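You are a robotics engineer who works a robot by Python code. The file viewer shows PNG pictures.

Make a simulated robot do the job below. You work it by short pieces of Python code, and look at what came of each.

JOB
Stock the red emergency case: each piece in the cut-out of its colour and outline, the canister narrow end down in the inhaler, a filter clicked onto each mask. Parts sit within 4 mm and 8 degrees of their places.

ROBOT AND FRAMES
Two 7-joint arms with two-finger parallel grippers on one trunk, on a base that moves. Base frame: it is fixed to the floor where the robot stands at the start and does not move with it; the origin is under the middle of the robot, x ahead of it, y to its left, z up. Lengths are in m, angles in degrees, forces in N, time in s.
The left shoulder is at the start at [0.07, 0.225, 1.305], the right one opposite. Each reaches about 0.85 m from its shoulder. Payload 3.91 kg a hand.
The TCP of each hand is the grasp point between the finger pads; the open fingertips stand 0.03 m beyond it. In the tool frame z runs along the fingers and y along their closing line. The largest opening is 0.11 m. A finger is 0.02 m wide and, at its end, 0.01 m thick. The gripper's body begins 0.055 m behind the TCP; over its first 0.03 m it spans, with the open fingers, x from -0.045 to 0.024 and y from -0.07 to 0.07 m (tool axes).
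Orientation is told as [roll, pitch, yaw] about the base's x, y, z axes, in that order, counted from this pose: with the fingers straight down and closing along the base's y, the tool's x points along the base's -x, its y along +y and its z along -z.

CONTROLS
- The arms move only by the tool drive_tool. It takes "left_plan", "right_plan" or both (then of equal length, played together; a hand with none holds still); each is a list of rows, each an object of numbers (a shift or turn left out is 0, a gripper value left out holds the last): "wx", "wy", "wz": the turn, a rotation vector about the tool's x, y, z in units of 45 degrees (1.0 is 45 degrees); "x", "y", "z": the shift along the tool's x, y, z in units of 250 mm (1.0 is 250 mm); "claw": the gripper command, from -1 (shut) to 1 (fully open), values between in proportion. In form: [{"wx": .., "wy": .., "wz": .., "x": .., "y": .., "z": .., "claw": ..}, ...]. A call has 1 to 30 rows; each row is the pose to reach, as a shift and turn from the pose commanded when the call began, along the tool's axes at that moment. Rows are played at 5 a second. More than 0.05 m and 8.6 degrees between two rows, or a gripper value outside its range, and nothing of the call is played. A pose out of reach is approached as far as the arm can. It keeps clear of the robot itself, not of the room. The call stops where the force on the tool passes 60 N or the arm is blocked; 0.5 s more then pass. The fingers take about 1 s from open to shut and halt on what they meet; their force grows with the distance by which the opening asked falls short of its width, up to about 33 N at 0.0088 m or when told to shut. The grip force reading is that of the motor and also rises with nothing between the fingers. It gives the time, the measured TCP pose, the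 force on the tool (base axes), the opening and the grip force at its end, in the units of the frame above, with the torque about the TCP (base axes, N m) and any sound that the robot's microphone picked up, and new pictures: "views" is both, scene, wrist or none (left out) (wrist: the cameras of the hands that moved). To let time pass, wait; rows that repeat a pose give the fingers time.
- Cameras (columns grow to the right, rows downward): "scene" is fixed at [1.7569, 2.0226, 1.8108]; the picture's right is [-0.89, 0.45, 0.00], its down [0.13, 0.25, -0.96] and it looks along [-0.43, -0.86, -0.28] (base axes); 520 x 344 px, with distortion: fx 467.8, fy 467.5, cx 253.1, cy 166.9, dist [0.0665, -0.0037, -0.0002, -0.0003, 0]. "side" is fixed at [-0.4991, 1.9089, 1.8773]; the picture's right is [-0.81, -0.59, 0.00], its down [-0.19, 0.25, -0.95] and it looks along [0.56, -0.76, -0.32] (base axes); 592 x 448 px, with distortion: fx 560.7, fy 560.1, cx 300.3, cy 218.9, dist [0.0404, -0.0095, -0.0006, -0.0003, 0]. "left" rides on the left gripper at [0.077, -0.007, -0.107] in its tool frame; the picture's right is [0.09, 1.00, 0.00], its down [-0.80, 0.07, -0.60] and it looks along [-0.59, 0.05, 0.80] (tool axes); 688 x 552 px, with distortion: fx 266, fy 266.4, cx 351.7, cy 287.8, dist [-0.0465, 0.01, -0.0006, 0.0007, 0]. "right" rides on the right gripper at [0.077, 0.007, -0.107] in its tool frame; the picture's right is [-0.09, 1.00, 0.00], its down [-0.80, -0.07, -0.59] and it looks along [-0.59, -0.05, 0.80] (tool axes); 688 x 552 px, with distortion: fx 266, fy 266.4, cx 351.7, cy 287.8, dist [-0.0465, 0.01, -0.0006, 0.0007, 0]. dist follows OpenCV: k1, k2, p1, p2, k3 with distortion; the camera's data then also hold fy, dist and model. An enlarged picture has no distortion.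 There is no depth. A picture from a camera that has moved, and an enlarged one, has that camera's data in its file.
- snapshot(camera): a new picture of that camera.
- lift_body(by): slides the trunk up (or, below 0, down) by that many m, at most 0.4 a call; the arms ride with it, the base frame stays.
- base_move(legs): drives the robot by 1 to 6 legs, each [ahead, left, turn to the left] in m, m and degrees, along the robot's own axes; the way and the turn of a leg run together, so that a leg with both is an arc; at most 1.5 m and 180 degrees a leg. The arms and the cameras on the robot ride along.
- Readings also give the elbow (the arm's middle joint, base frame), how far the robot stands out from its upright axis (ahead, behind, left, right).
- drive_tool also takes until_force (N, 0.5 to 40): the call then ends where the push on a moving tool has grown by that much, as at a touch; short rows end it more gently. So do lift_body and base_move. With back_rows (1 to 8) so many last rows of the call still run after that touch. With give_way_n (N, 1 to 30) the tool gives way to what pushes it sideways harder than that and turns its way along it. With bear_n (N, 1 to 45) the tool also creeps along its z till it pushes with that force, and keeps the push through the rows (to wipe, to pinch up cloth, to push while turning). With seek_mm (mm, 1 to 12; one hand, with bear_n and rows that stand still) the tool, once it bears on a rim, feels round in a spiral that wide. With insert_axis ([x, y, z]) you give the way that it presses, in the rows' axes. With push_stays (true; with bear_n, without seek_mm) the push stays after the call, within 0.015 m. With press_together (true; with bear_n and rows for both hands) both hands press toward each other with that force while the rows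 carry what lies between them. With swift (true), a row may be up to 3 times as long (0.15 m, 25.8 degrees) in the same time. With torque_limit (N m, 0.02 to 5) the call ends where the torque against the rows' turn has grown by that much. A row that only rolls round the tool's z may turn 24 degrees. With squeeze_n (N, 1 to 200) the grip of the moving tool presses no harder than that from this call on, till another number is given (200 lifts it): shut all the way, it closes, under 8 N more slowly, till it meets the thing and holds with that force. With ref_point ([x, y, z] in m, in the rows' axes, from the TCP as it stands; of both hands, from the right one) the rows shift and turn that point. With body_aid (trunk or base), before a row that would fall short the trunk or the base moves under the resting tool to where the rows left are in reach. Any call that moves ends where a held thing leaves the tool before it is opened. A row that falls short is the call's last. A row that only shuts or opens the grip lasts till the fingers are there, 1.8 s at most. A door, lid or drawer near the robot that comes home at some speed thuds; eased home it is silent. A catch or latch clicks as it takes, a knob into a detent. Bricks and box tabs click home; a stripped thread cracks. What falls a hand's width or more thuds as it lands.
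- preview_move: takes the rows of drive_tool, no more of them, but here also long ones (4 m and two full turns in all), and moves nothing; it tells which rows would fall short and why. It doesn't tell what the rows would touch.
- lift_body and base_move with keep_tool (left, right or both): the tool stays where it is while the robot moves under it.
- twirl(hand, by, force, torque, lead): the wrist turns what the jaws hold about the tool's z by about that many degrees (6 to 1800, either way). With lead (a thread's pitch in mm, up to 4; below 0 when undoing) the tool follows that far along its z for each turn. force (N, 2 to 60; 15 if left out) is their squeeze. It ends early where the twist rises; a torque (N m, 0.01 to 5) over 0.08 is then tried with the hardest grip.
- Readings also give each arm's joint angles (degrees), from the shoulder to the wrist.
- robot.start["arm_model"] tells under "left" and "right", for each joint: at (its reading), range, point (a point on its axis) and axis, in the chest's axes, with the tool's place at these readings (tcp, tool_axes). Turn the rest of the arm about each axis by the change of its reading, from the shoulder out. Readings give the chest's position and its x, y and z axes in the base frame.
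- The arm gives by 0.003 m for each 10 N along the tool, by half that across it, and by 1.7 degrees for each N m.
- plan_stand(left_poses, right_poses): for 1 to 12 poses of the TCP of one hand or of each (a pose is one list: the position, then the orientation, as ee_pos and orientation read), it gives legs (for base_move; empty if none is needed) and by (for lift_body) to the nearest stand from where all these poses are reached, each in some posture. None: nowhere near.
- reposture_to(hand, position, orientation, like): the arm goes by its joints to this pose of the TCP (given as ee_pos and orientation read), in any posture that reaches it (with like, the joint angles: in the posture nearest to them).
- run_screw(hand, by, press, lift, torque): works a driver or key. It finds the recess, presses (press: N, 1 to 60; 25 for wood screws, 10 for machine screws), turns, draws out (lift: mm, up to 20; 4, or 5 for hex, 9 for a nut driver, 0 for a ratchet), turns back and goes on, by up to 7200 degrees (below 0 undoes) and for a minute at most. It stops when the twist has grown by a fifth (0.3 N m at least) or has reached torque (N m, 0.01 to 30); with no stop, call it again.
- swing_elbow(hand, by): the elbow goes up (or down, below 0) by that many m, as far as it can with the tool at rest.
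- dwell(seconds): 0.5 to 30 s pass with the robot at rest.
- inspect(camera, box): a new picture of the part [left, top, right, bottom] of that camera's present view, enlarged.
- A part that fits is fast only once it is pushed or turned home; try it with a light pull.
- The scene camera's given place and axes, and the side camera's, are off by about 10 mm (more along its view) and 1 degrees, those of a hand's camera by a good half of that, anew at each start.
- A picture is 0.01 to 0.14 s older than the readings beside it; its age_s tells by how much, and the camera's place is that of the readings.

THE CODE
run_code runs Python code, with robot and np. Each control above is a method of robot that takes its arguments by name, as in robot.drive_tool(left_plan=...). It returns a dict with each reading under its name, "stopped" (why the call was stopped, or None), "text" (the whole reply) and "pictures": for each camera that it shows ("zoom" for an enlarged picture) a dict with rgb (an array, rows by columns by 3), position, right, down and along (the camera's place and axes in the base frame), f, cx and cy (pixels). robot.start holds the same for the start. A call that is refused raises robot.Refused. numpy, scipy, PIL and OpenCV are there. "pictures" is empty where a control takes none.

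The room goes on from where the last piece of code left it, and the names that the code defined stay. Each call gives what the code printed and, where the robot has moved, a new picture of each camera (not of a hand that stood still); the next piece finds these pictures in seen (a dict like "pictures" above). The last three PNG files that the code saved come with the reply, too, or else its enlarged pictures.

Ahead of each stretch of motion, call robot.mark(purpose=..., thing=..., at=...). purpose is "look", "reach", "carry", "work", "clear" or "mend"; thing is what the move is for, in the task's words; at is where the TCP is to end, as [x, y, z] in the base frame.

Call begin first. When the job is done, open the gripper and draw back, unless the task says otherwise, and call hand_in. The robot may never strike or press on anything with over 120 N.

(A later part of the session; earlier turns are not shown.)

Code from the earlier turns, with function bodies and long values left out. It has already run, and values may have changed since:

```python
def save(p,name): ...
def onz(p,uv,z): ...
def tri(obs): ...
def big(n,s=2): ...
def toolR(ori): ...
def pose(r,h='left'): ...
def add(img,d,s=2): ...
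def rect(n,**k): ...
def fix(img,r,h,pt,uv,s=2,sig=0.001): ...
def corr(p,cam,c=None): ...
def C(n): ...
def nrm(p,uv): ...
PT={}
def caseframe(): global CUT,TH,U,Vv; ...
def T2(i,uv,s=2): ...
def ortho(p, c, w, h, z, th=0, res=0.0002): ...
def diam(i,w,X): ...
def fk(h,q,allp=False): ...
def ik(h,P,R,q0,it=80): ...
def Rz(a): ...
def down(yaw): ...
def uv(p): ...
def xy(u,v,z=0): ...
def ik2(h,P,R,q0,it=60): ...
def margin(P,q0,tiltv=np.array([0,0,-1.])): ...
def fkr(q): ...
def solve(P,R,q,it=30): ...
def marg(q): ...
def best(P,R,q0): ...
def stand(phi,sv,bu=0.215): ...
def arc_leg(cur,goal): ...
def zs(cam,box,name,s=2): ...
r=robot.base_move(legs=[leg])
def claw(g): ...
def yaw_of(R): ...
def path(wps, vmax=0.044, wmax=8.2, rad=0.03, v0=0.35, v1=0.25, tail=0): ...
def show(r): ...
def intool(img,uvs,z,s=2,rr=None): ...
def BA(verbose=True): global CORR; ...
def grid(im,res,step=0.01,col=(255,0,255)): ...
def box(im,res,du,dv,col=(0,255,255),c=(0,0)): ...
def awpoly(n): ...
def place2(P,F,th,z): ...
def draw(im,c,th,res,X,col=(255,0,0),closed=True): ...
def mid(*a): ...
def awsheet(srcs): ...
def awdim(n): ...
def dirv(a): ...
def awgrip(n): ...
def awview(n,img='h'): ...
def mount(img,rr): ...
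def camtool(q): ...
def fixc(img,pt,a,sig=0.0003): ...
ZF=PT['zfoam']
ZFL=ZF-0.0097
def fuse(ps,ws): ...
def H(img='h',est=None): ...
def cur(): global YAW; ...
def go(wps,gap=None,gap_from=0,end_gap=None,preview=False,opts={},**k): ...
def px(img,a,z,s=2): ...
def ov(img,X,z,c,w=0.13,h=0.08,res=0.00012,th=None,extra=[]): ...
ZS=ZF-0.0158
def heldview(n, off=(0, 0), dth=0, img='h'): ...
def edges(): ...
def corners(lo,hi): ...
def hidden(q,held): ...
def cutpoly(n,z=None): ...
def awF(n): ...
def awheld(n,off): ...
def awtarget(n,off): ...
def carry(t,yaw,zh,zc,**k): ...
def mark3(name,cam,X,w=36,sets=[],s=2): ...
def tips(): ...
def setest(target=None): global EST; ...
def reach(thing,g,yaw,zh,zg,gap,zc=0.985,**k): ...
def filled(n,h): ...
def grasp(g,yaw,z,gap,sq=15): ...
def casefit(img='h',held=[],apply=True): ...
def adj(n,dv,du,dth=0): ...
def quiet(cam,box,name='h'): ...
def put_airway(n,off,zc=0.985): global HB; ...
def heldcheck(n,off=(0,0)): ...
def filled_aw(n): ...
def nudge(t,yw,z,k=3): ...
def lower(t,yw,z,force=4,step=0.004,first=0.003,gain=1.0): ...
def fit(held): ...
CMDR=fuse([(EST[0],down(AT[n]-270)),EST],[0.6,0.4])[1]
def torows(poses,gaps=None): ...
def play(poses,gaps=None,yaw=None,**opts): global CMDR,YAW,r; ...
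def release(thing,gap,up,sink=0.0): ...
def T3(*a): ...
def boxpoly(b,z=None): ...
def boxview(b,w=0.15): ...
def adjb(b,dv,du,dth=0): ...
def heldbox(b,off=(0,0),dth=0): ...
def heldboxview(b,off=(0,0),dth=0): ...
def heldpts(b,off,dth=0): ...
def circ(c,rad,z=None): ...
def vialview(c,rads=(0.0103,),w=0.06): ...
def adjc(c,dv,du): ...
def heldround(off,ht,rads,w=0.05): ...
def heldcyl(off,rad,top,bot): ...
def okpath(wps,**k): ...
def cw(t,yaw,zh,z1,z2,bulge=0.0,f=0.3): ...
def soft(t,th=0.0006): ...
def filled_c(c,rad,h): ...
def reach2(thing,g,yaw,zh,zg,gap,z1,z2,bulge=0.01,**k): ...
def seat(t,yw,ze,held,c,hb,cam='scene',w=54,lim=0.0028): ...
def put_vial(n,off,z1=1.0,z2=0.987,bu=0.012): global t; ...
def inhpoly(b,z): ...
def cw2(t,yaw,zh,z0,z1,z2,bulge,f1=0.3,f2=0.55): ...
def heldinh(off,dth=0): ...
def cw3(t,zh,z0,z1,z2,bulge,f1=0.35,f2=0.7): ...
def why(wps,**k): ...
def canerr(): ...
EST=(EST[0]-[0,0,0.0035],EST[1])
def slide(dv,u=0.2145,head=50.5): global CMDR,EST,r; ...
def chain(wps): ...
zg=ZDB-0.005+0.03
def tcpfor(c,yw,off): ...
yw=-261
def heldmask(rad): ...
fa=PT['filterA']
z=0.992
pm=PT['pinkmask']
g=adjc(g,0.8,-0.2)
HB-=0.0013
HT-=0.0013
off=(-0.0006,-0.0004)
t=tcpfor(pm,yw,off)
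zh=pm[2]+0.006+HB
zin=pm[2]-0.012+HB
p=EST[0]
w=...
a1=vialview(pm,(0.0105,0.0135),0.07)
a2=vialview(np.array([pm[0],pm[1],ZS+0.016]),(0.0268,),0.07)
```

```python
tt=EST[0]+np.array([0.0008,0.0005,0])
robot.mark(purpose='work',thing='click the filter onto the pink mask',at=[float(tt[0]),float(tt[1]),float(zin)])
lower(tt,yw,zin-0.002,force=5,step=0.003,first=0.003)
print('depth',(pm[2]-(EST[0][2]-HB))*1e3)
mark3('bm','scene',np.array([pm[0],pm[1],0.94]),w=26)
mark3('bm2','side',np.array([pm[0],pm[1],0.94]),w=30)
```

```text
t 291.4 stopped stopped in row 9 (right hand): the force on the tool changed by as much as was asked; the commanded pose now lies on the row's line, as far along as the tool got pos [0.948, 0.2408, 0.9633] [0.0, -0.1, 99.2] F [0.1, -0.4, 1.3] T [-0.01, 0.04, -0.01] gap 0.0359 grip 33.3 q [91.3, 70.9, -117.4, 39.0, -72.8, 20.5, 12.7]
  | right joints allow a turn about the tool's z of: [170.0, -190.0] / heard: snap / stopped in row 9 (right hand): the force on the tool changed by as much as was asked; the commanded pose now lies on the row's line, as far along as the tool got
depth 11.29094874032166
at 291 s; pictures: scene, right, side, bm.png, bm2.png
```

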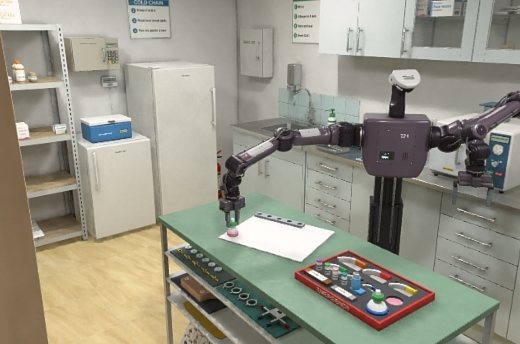

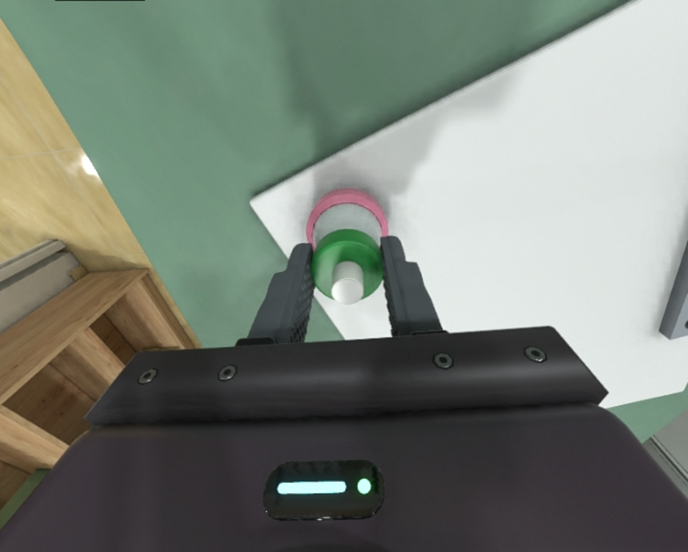

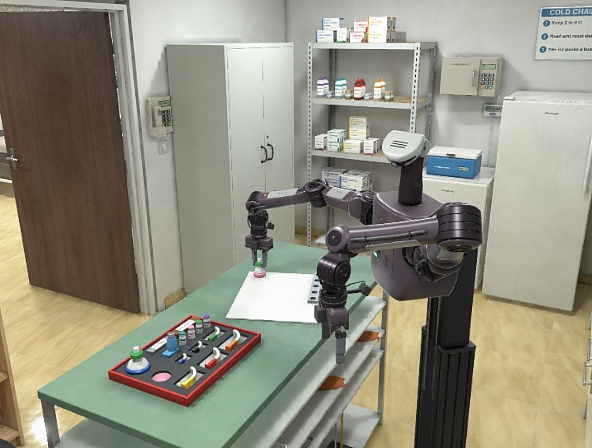

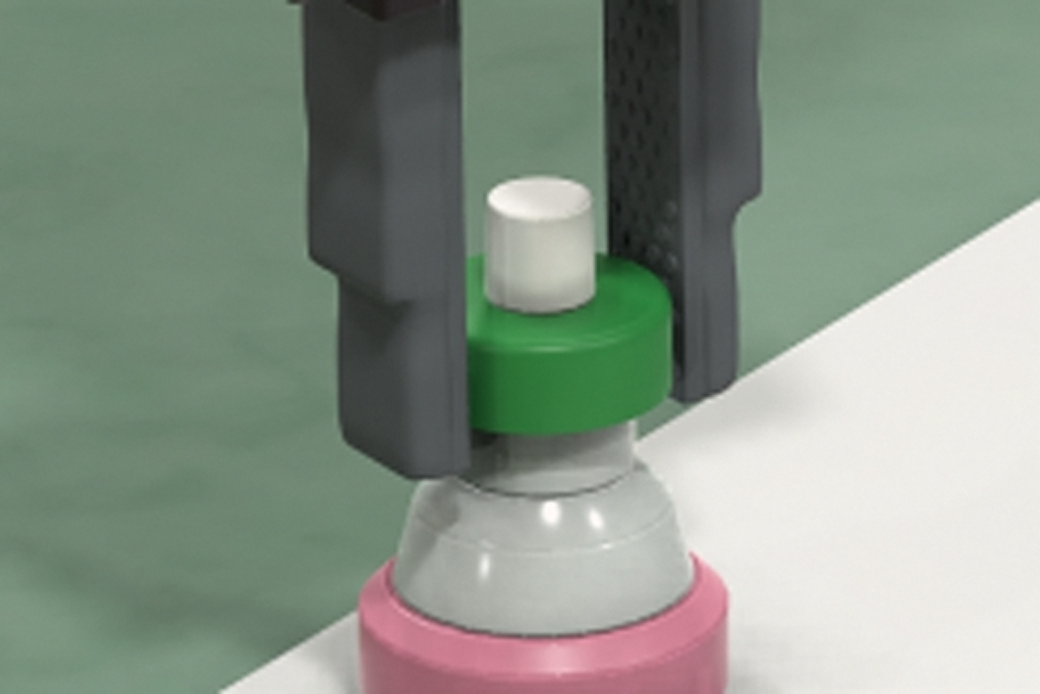

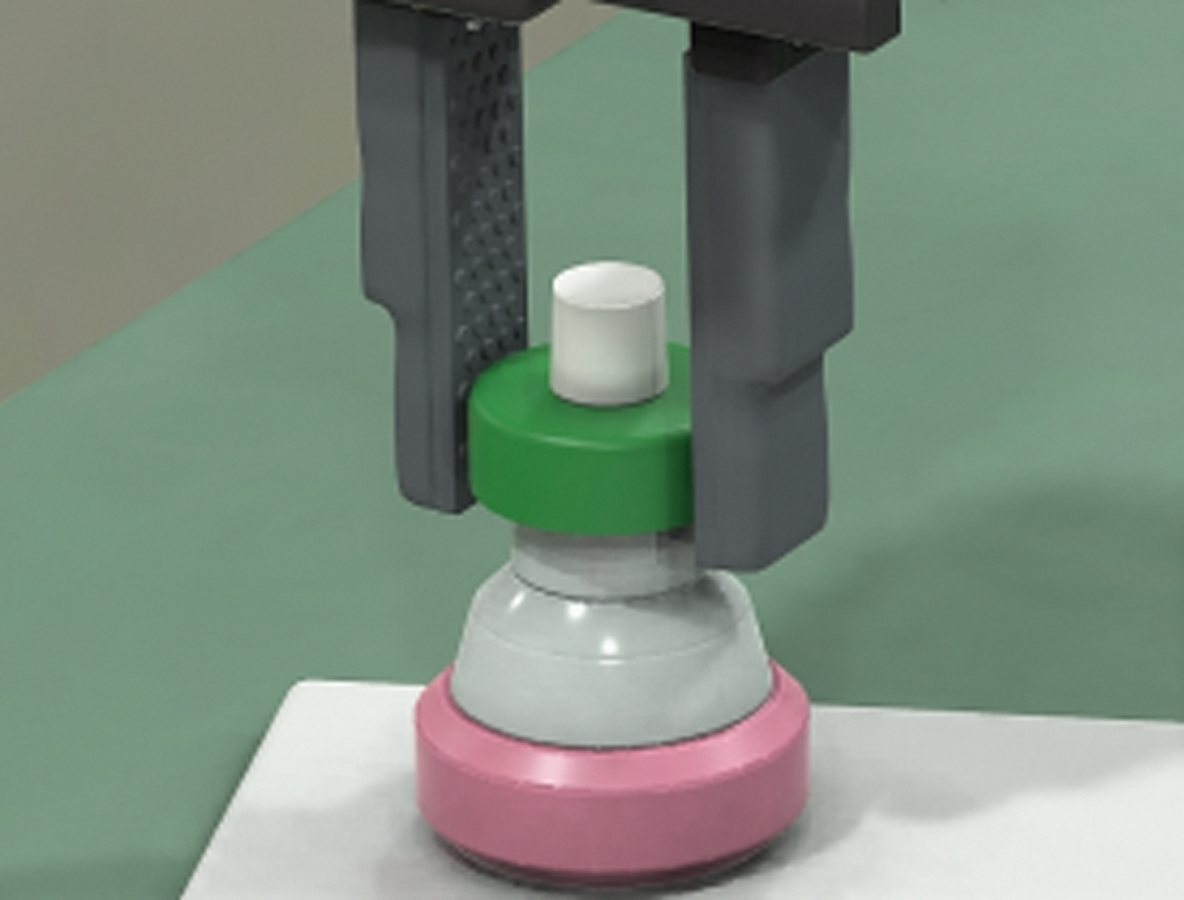

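```python
HBf=HB; HB=EST[0][2]-ZS-0.0003; print(HB)
p=EST[0].copy(); e=p+[0,0,0.016]
robot.mark(purpose='work',thing='light pull on the filter to check the click',at=[float(a) for a in e])
play([(p+np.array([0,0,0.016*a]),down(yw)) for a in (0.15,0.45,0.8,1)],None,yw)
print(EST[0])
mark3('bm','side',np.array([pm[0],pm[1],0.935]),w=44)
quiet('right',[250,130,450,330]); p,R,y=cur()
a1=vialview(p+R@np.array([0,0,HT]),(0.0076,),0.07); a2=vialview(p+R@np.array([0,0,HB-0.0175]),(0.0268,),0.07); save(np.hstack([a1,a2]),'v.png')
hp=PT['h_pinkmask']
for vv in (0.45,0.50):
  for z in (0.995,1.0,1.005):
    w=[(*xy(0.95,0.12,z-0.004),yw),(*xy(0.87,0.25,z),yw),(*xy(0.83,0.37,z),yw),(*xy(0.82,vv-0.03,1.02),yw),(*xy(0.82,vv,1.03),yw)]
    print(vv,z,why(w,vmax=0.036))
```

```text
0.07761085826215094
t 292.8 stopped None pos [0.9491, 0.2404, 0.9789] [0.0, -0.1, 98.7] F [0.1, -0.1, -0.4] T [-0.04, 0.0, 0.01] gap 0.0359 grip 32.7 q [94.1, 71.4, -117.2, 38.9, -75.6, 19.0, 11.7]
  | right joints allow a turn about the tool's z of: [170.0, -190.0]
  ee,cam - aim [-0.1  0.7 -0.4] [ 1.3 -0.5 -0.7] rot [[0.1, 0.02, -0.3], [0.07, -0.03, -0.35]]
[0.9497 0.2397 0.9804]
0.45 0.995 (14, 'every row is in reach')
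0.45 1.0 (14, 'every row is in reach')
0.45 1.005 (14, 'every row is in reach')
0.5 0.995 (16, 'every row is in reach')
0.5 1.0 (16, 'every row is in reach')
0.5 1.005 (16, 'every row is in reach')
at 293 s; pictures: scene, right, side, bm.png, v.png
```

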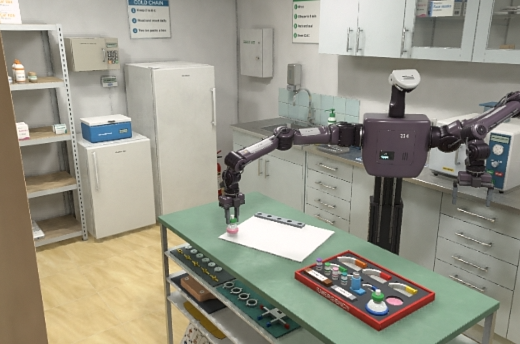

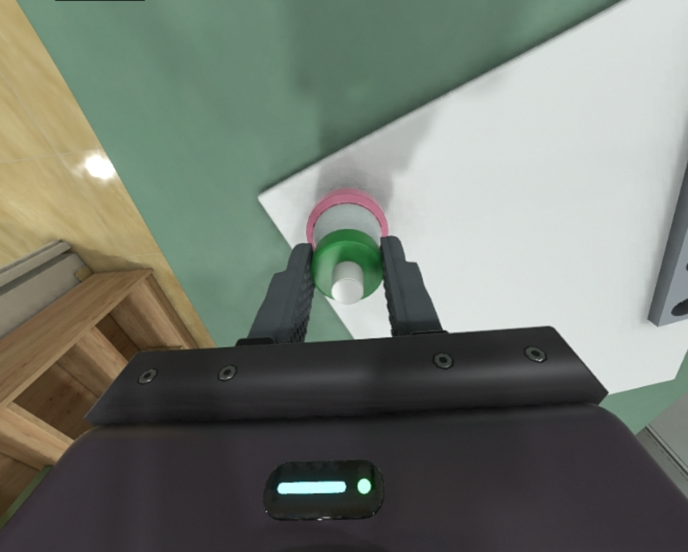

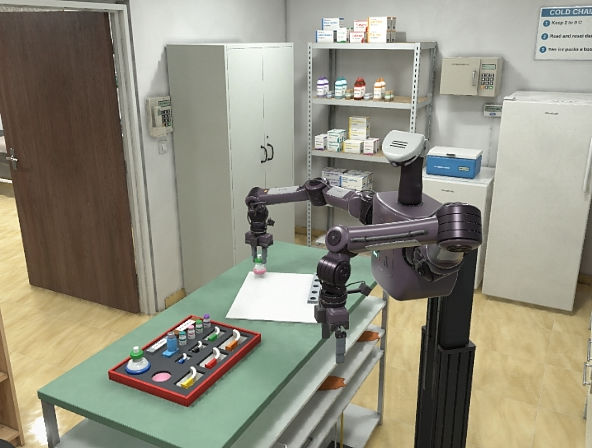

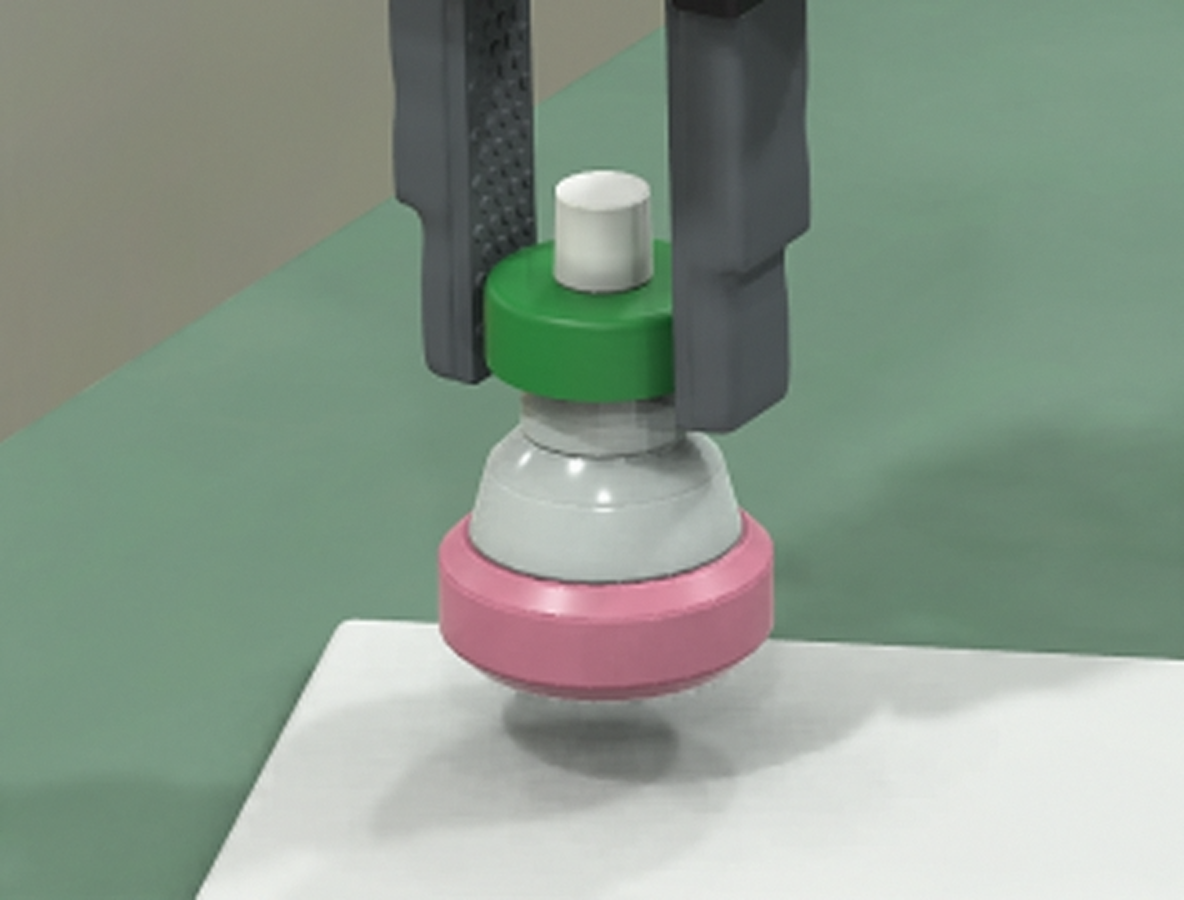

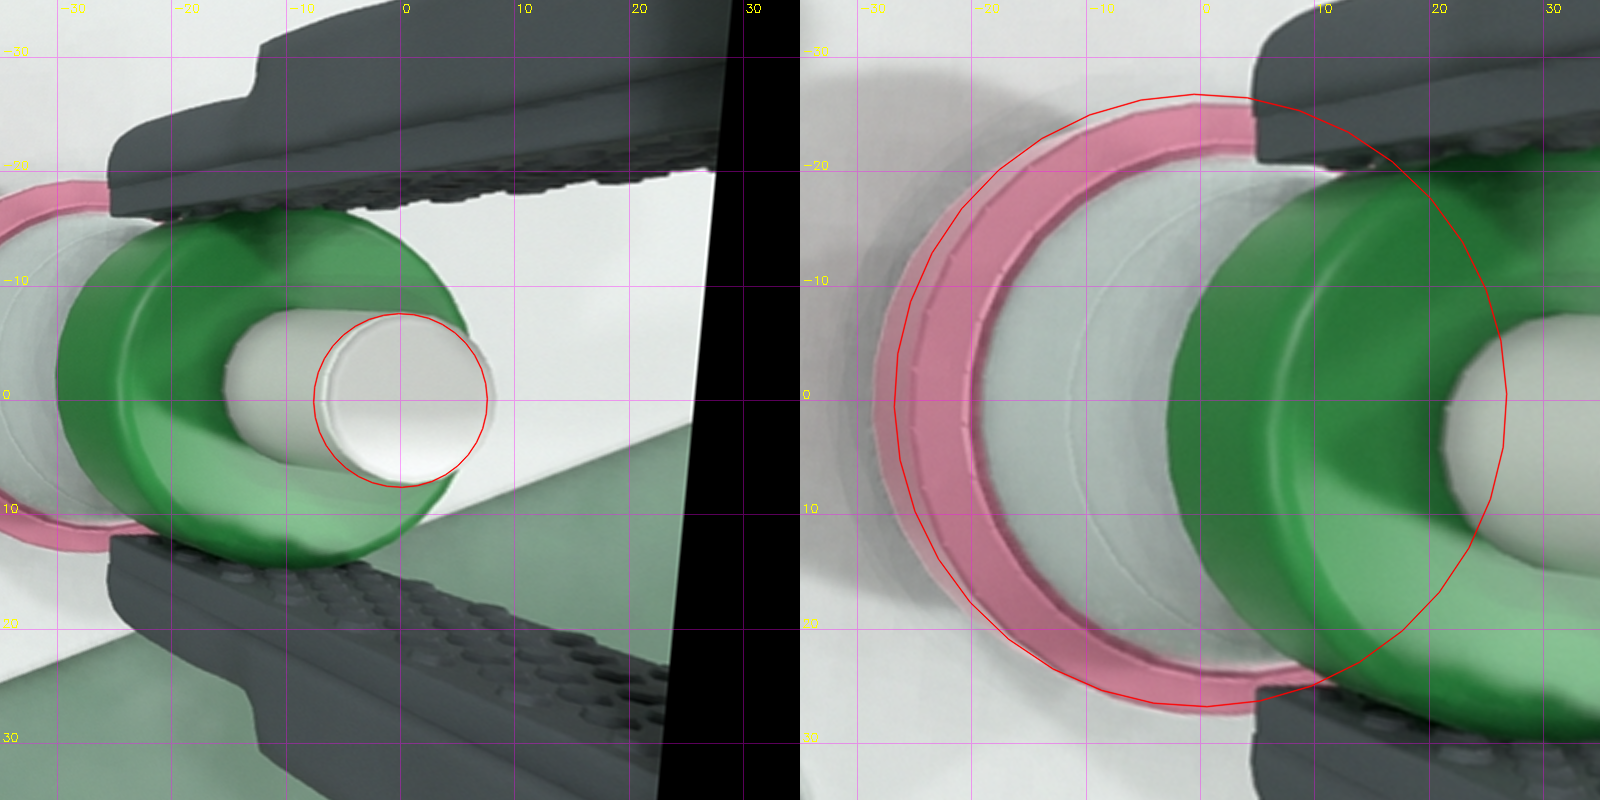

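```python
off=(-0.0011,-0.0007); t=tcpfor(hp,yw,off); ze=ZFL+HB; zh=ZF+0.007+HB
z=0.998
w=[(*xy(0.95,0.12,z-0.004),yw),(*xy(0.87,0.25,z),yw),(*xy(0.83,0.38,z),yw),(*xy(0.82,0.48,1.02),yw),(*xy(0.82,0.52,1.028),yw)]
print(why(w,vmax=0.036))
robot.mark(purpose='carry',thing='pink mask with its filter',at=[float(t[0]),float(t[1]),float(ze)])
go(w,vmax=0.036)
print(EST[0],uv(EST[0]))
assert r['stopped'] is None and r['right_finger_gap']>0.034 and EST[0][2]-HB>0.94
slide(0.335)
print(EST[0],uv(EST[0]),cur()[2])
ok=fit([heldmask(0.0275)]); print(ok,'err',((t-EST[0])[:2]*1e3).round(1),'over foam',(EST[0][2]-HB-ZF)*1e3)
```

```text
(16, 'every row is in reach')
t 297.0 stopped None pos [0.7273, 0.6435, 1.0238] [-0.1, -0.1, 98.7] F [0.7, 0.5, -0.8] T [0.04, -0.01, 0.01] gap 0.0359 grip 33.2 q [104.2, 39.6, -116.1, 78.3, -75.3, 13.9, 80.1]
  | right joints allow a turn about the tool's z of: [90.0, -260.0]
  ee,cam - aim [-1.3  1.6 -2.7] [-0.7 -0.2 -3.1] rot [[0.11, -0.08, -0.3], [0.07, -0.02, -0.35]]
[0.728  0.6422 1.0262] [0.8195 0.5204]
t 299.8 stopped None pos [0.6762, 0.968, 1.0234] [-0.1, 0.0, 98.3] F [0.1, -0.8, 0.2] T [-0.02, -0.01, -0.02] gap 0.0359 grip 33.2 q [104.2, 39.7, -116.1, 78.5, -75.3, 13.8, 80.2]
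[0.103, 0.7098, 50.2] [0.2128 0.6849]
[0.6769 0.9659 1.0267] [0.8196 0.8481] -261.7614769161933
casefit n 153 shift mm [ 1.96 -1.16 -0.05] rot [ 0.02 -0.02 -0.08] bias 0.1 mad 0.14
True err [15.8 24.4] over foam 46.410385077217285
at 300 s; pictures: scene, right, left, side, 649_zoom.png
```

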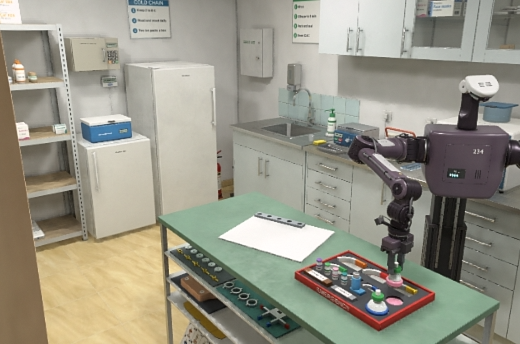

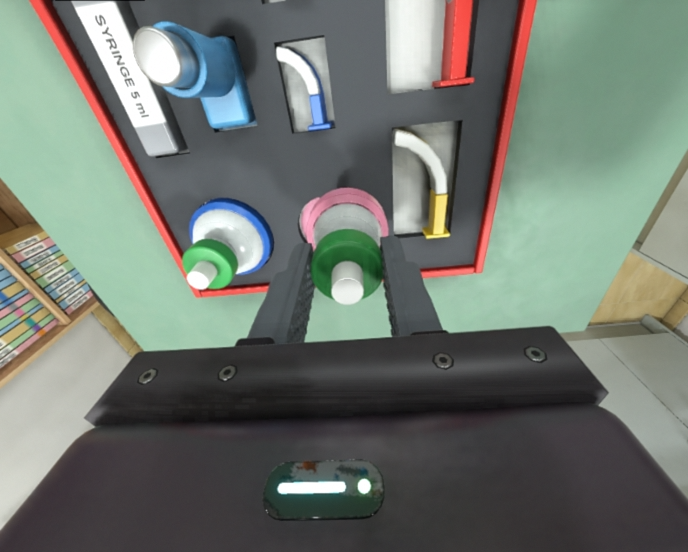

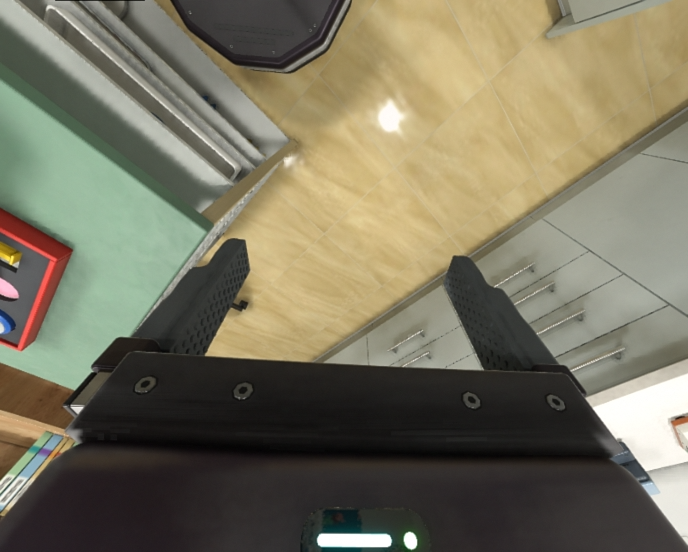

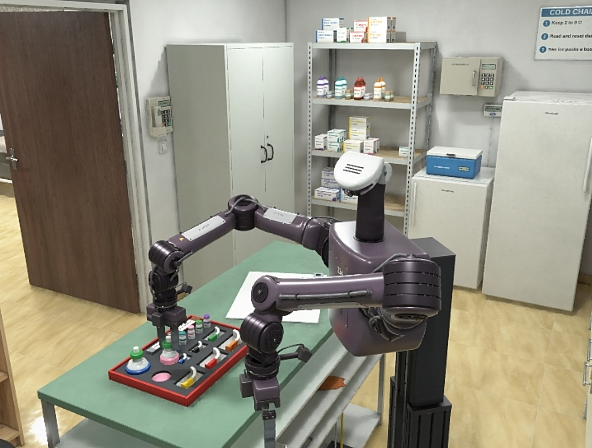

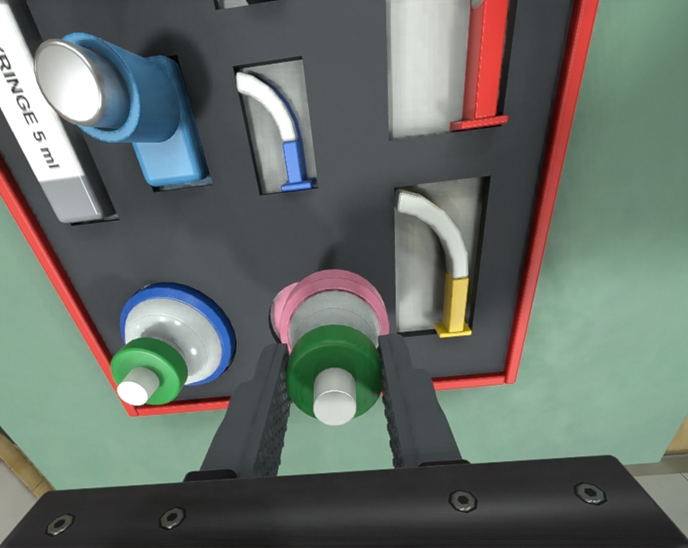

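```python
p=EST[0].copy(); yw=-261.5; t=tcpfor(hp,yw,off); zh=ZF+0.006+HB
w=[(t[0],t[1],zh+0.016,yw),(t[0],t[1],zh,yw)]
go(w,rad=0.012,vmax=0.026)
ok=fit([heldmask(0.0275)]); print(ok,'err',((t-EST[0])[:2]*1e3).round(1),'over foam',(EST[0][2]-HB-ZF)*1e3)
mark3('h','scene',hp,w=40); mark3('h2','side',hp,w=48)
```

```text
t 301.8 stopped None pos [0.6931, 0.9921, 0.9835] [-0.1, -0.1, 98.3] F [0.3, 0.2, -1.2] T [-0.01, -0.01, -0.01] gap 0.0359 grip 33.0 q [98.2, 33.2, -117.1, 66.9, -71.3, 14.8, 76.7]
  | right joints allow a turn about the tool's z of: [100.0, -260.0]
  ee,cam - aim [-1.6  3.  -1.3] [-1.1  0.7 -0.3] rot [[0.11, -0.08, -0.2], [0.11, -0.06, -0.32]]
casefit n 110 shift mm [-0.05 -0.49 -0.05] rot [-0.   -0.07  0.06] bias 0.12 mad 0.12
True err [ 0.8 -0.5] over foam 5.508671549717126
at 302 s; pictures: scene, right, side, h.png, h2.png
```

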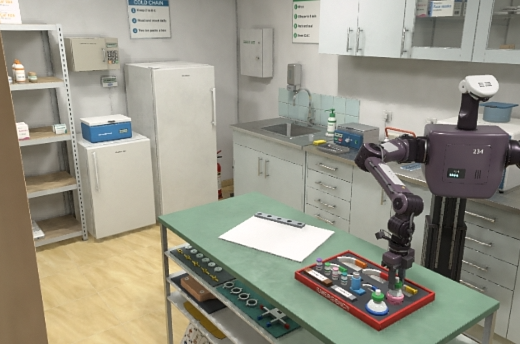

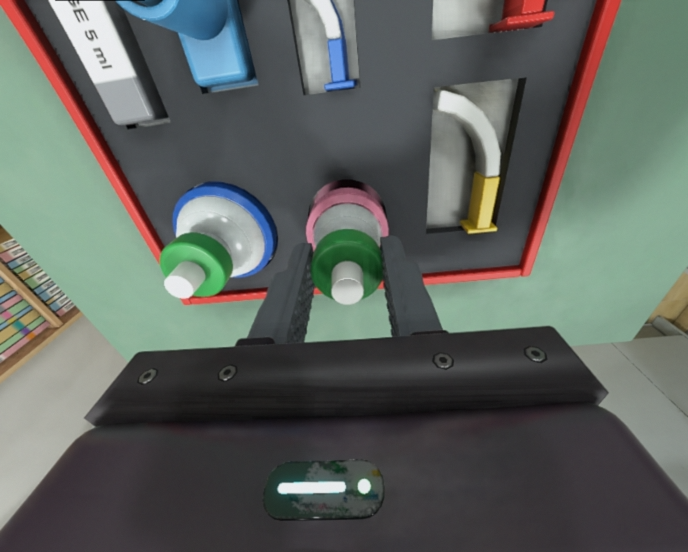

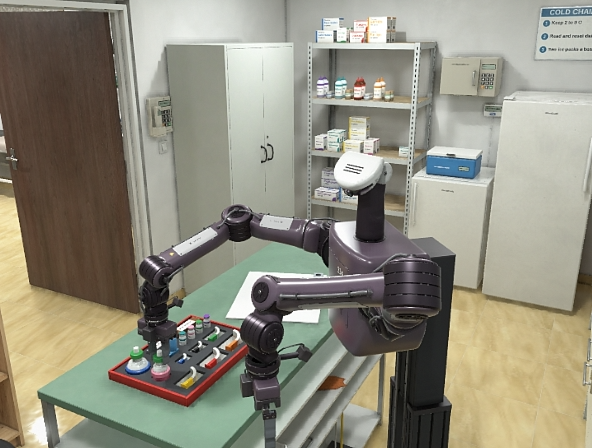

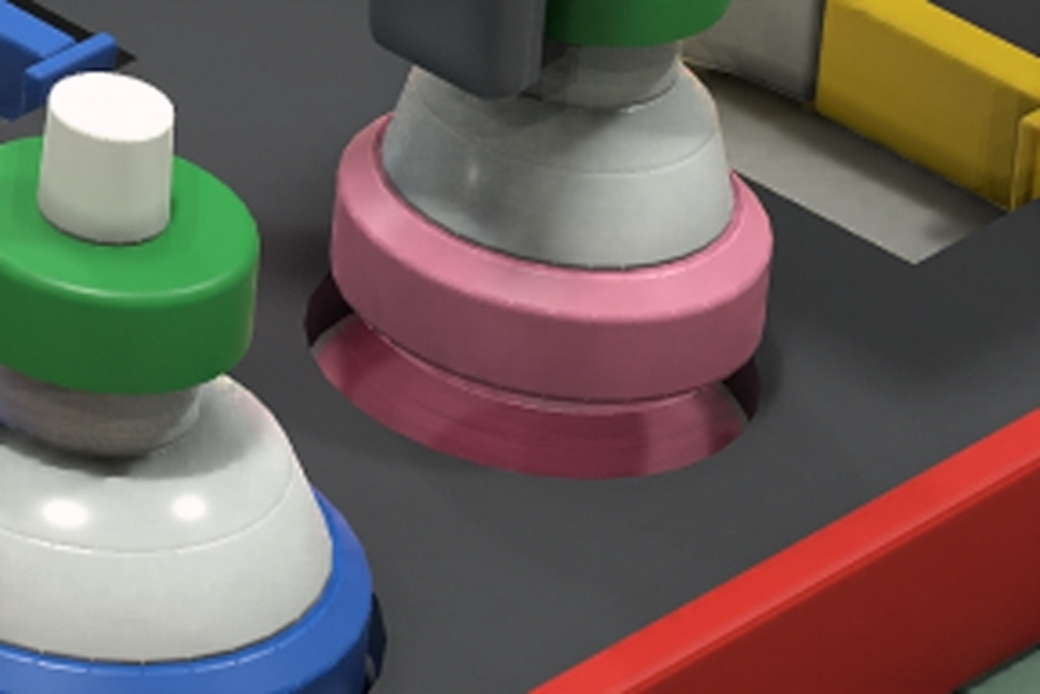

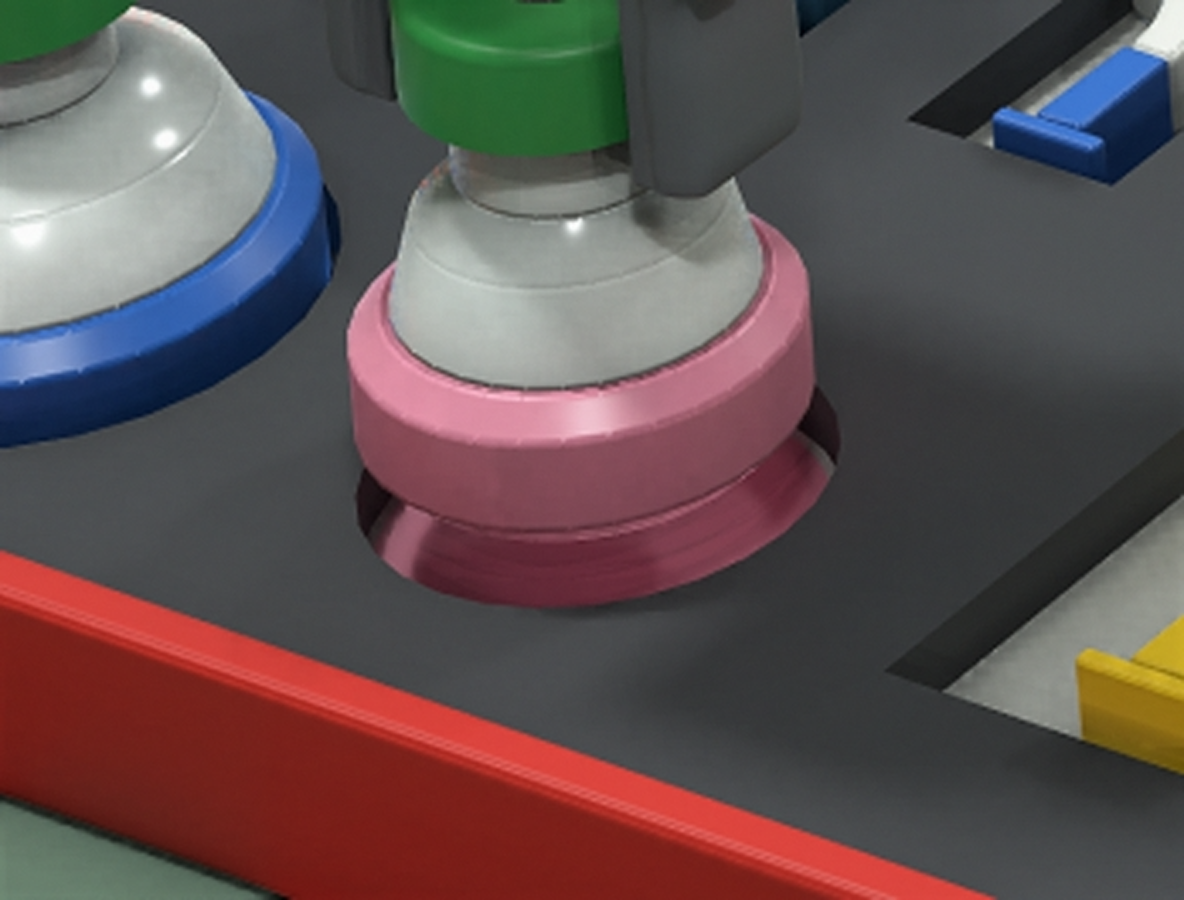

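```python
lower(EST[0]+np.array([0.0003,-0.0008,0]),yw,ze-0.0002,first=0.003)
ok=fit([heldmask(0.0275)]); print(ok,'err',((t-EST[0])[:2]*1e3).round(1),'over floor',(EST[0][2]-HB-ZFL)*1e3)
mark3('h','scene',hp,w=40); mark3('h2','side',hp,w=48)
```

```text
t 303.5 stopped None pos [0.6933, 0.9919, 0.9683] [-0.2, 0.0, 98.3] F [0.8, 0.1, -0.1] T [0.0, -0.04, 0.04] gap 0.0359 grip 32.3 q [96.4, 32.9, -117.2, 66.2, -69.9, 14.0, 76.6]
  | right joints allow a turn about the tool's z of: [100.0, -260.0]
  ee,cam - aim [-0.8  3.1 -0.6] [-0.4  0.3 -0.6] rot [[0.03, -0.2, -0.2], [0.14, -0.13, -0.22]]
casefit n 108 shift mm [-0.02 -0.56  0.94] rot [-0.01 -0.14  0.07] bias 0.11 mad 0.13
True err [ 0.9 -0.1] over floor 0.36795393610933314
at 304 s; pictures: scene, right, side, h.png, h2.png
```

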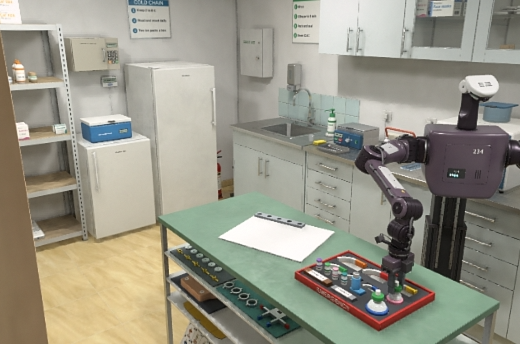

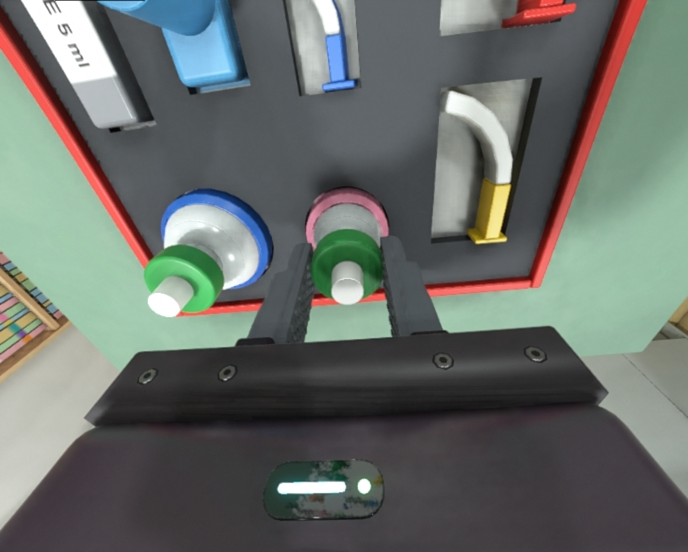

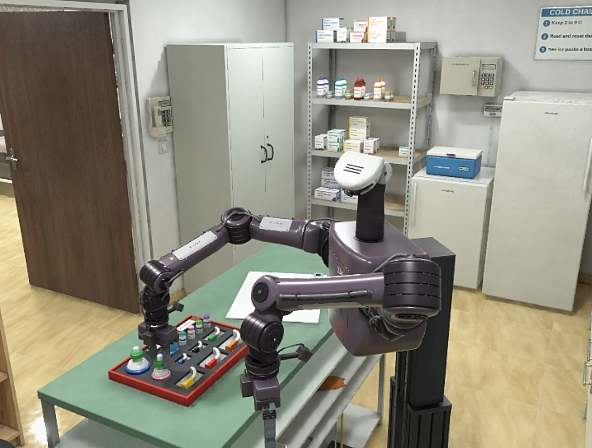

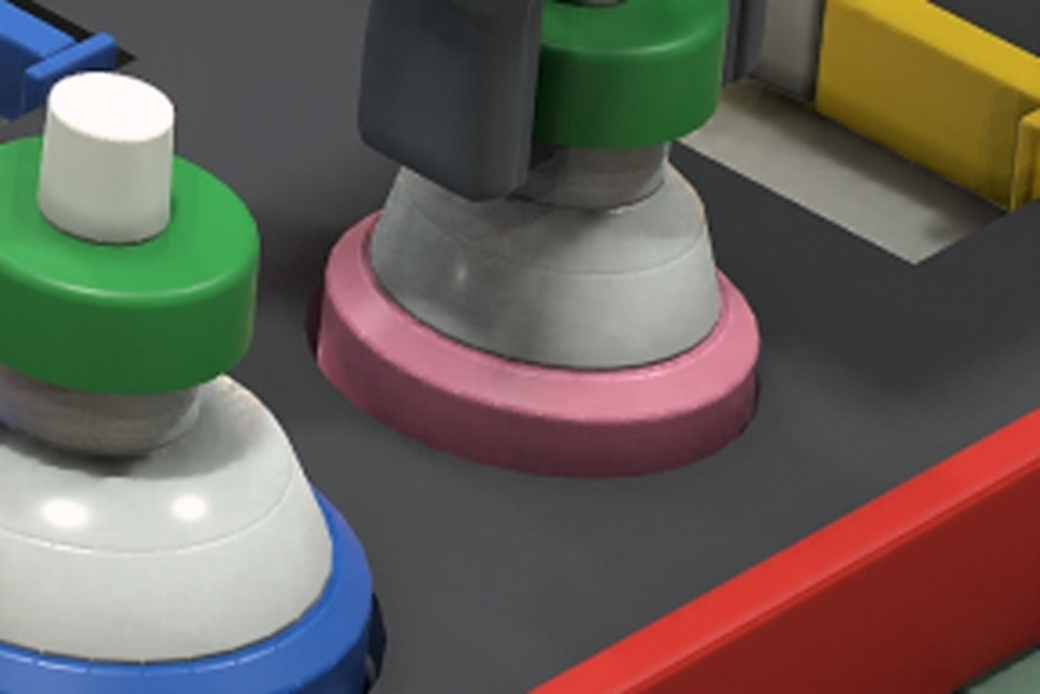

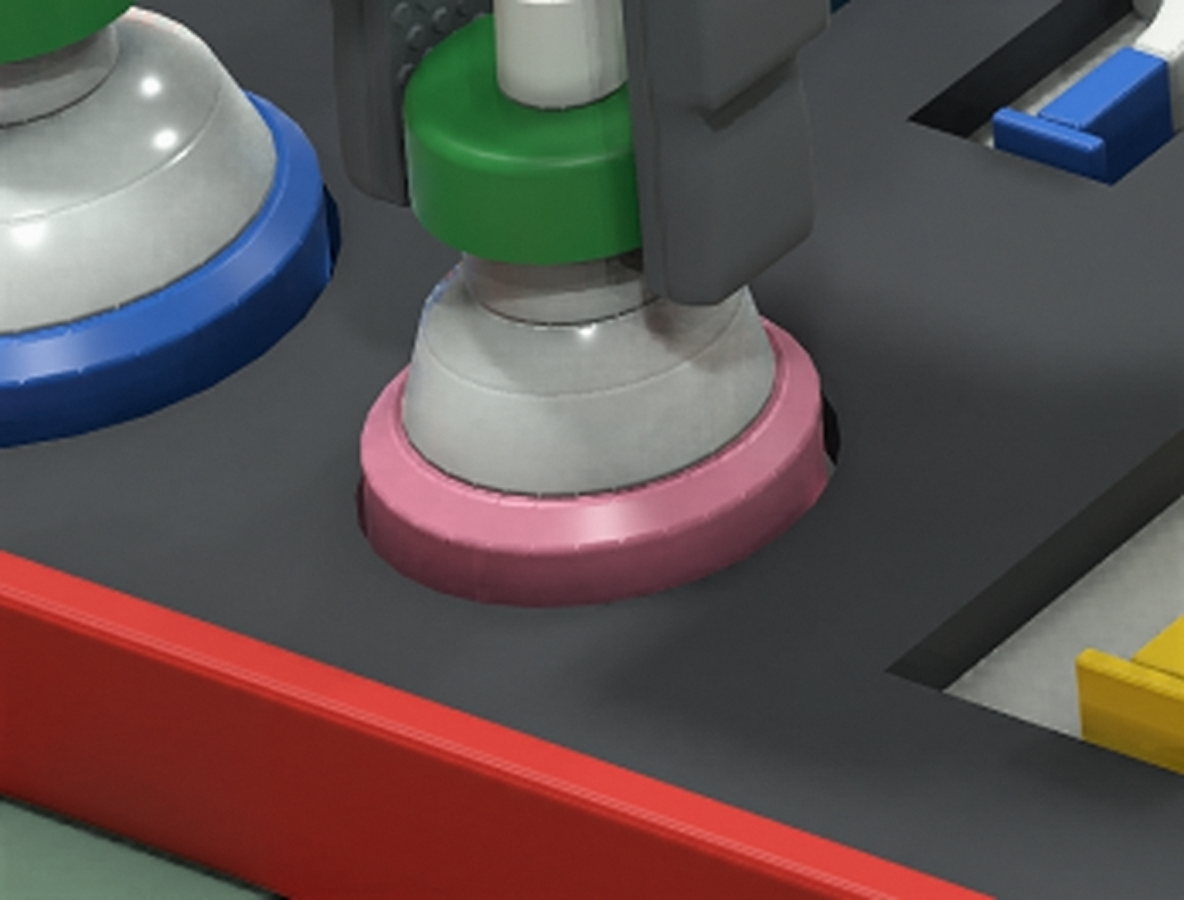

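```python
p,R,y=cur(); R=CMDR; p=p-[0,0,0.0006]; u0,v0=uv(p)
def retreat(e):
    poses=[(p,R),(p,R),(p,R)]+[(p+np.array([0,0,a]),R) for a in (0.006,0.02,0.042,0.068)]
    a=p+np.array([0,0,0.068]); b=np.array([p[0],p[1],e[2]-0.01])
    for s in (0.22,0.44,0.64,0.8,0.92,0.98,1.0): poses.append(((1-s)**2*a+2*s*(1-s)*b+s*s*e,R))
    gaps=[None]+[0.052]*6+[0.11]*7
    return poses,gaps
for e in [xy(0.76,0.72,1.11),xy(0.76,0.75,1.11),xy(0.76,0.79,1.11),xy(0.76,0.85,1.11)]:
    e=np.array(e); poses,gaps=retreat(e)
    tx=robot.preview_move(right_plan=torows(poses,gaps))['text']; print(uv(e),tx[:120],max(np.linalg.norm(poses[i+1][0]-poses[i][0]) for i in range(len(poses)-1)))
    if 'every row is in reach' in tx: break
robot.mark(purpose='clear',thing='pink mask with its filter',at=[float(a) for a in e])
play(poses,gaps,y,squeeze_n=200)
cc=np.array(xy(0.85,0.73,0.91))
mark3('h','scene',cc,w=150); mark3('h2','side',cc,w=170)
```

```text
[0.76 0.72] every row is in reach 0.0396276822406376
t 307.1 stopped None pos [0.6381, 0.8323, 1.108] [-0.2, 0.0, 98.4] F [-0.6, -0.7, -1.1] T [0.0, 0.01, -0.01] gap 0.1103 grip 0.0 q [132.4, 63.6, -128.2, 110.9, -84.4, 16.3, 84.0]
  | right joints allow a turn about the tool's z of: [80.0, -250.0]
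  ee,cam - aim [ 0.1  2.3 -0.5] [2.3 0.5 0.8] rot [[0.01, -0.17, -0.06], [0.08, -0.21, -0.11]]
at 307 s; pictures: scene, right, side, h.png, h2.png
```

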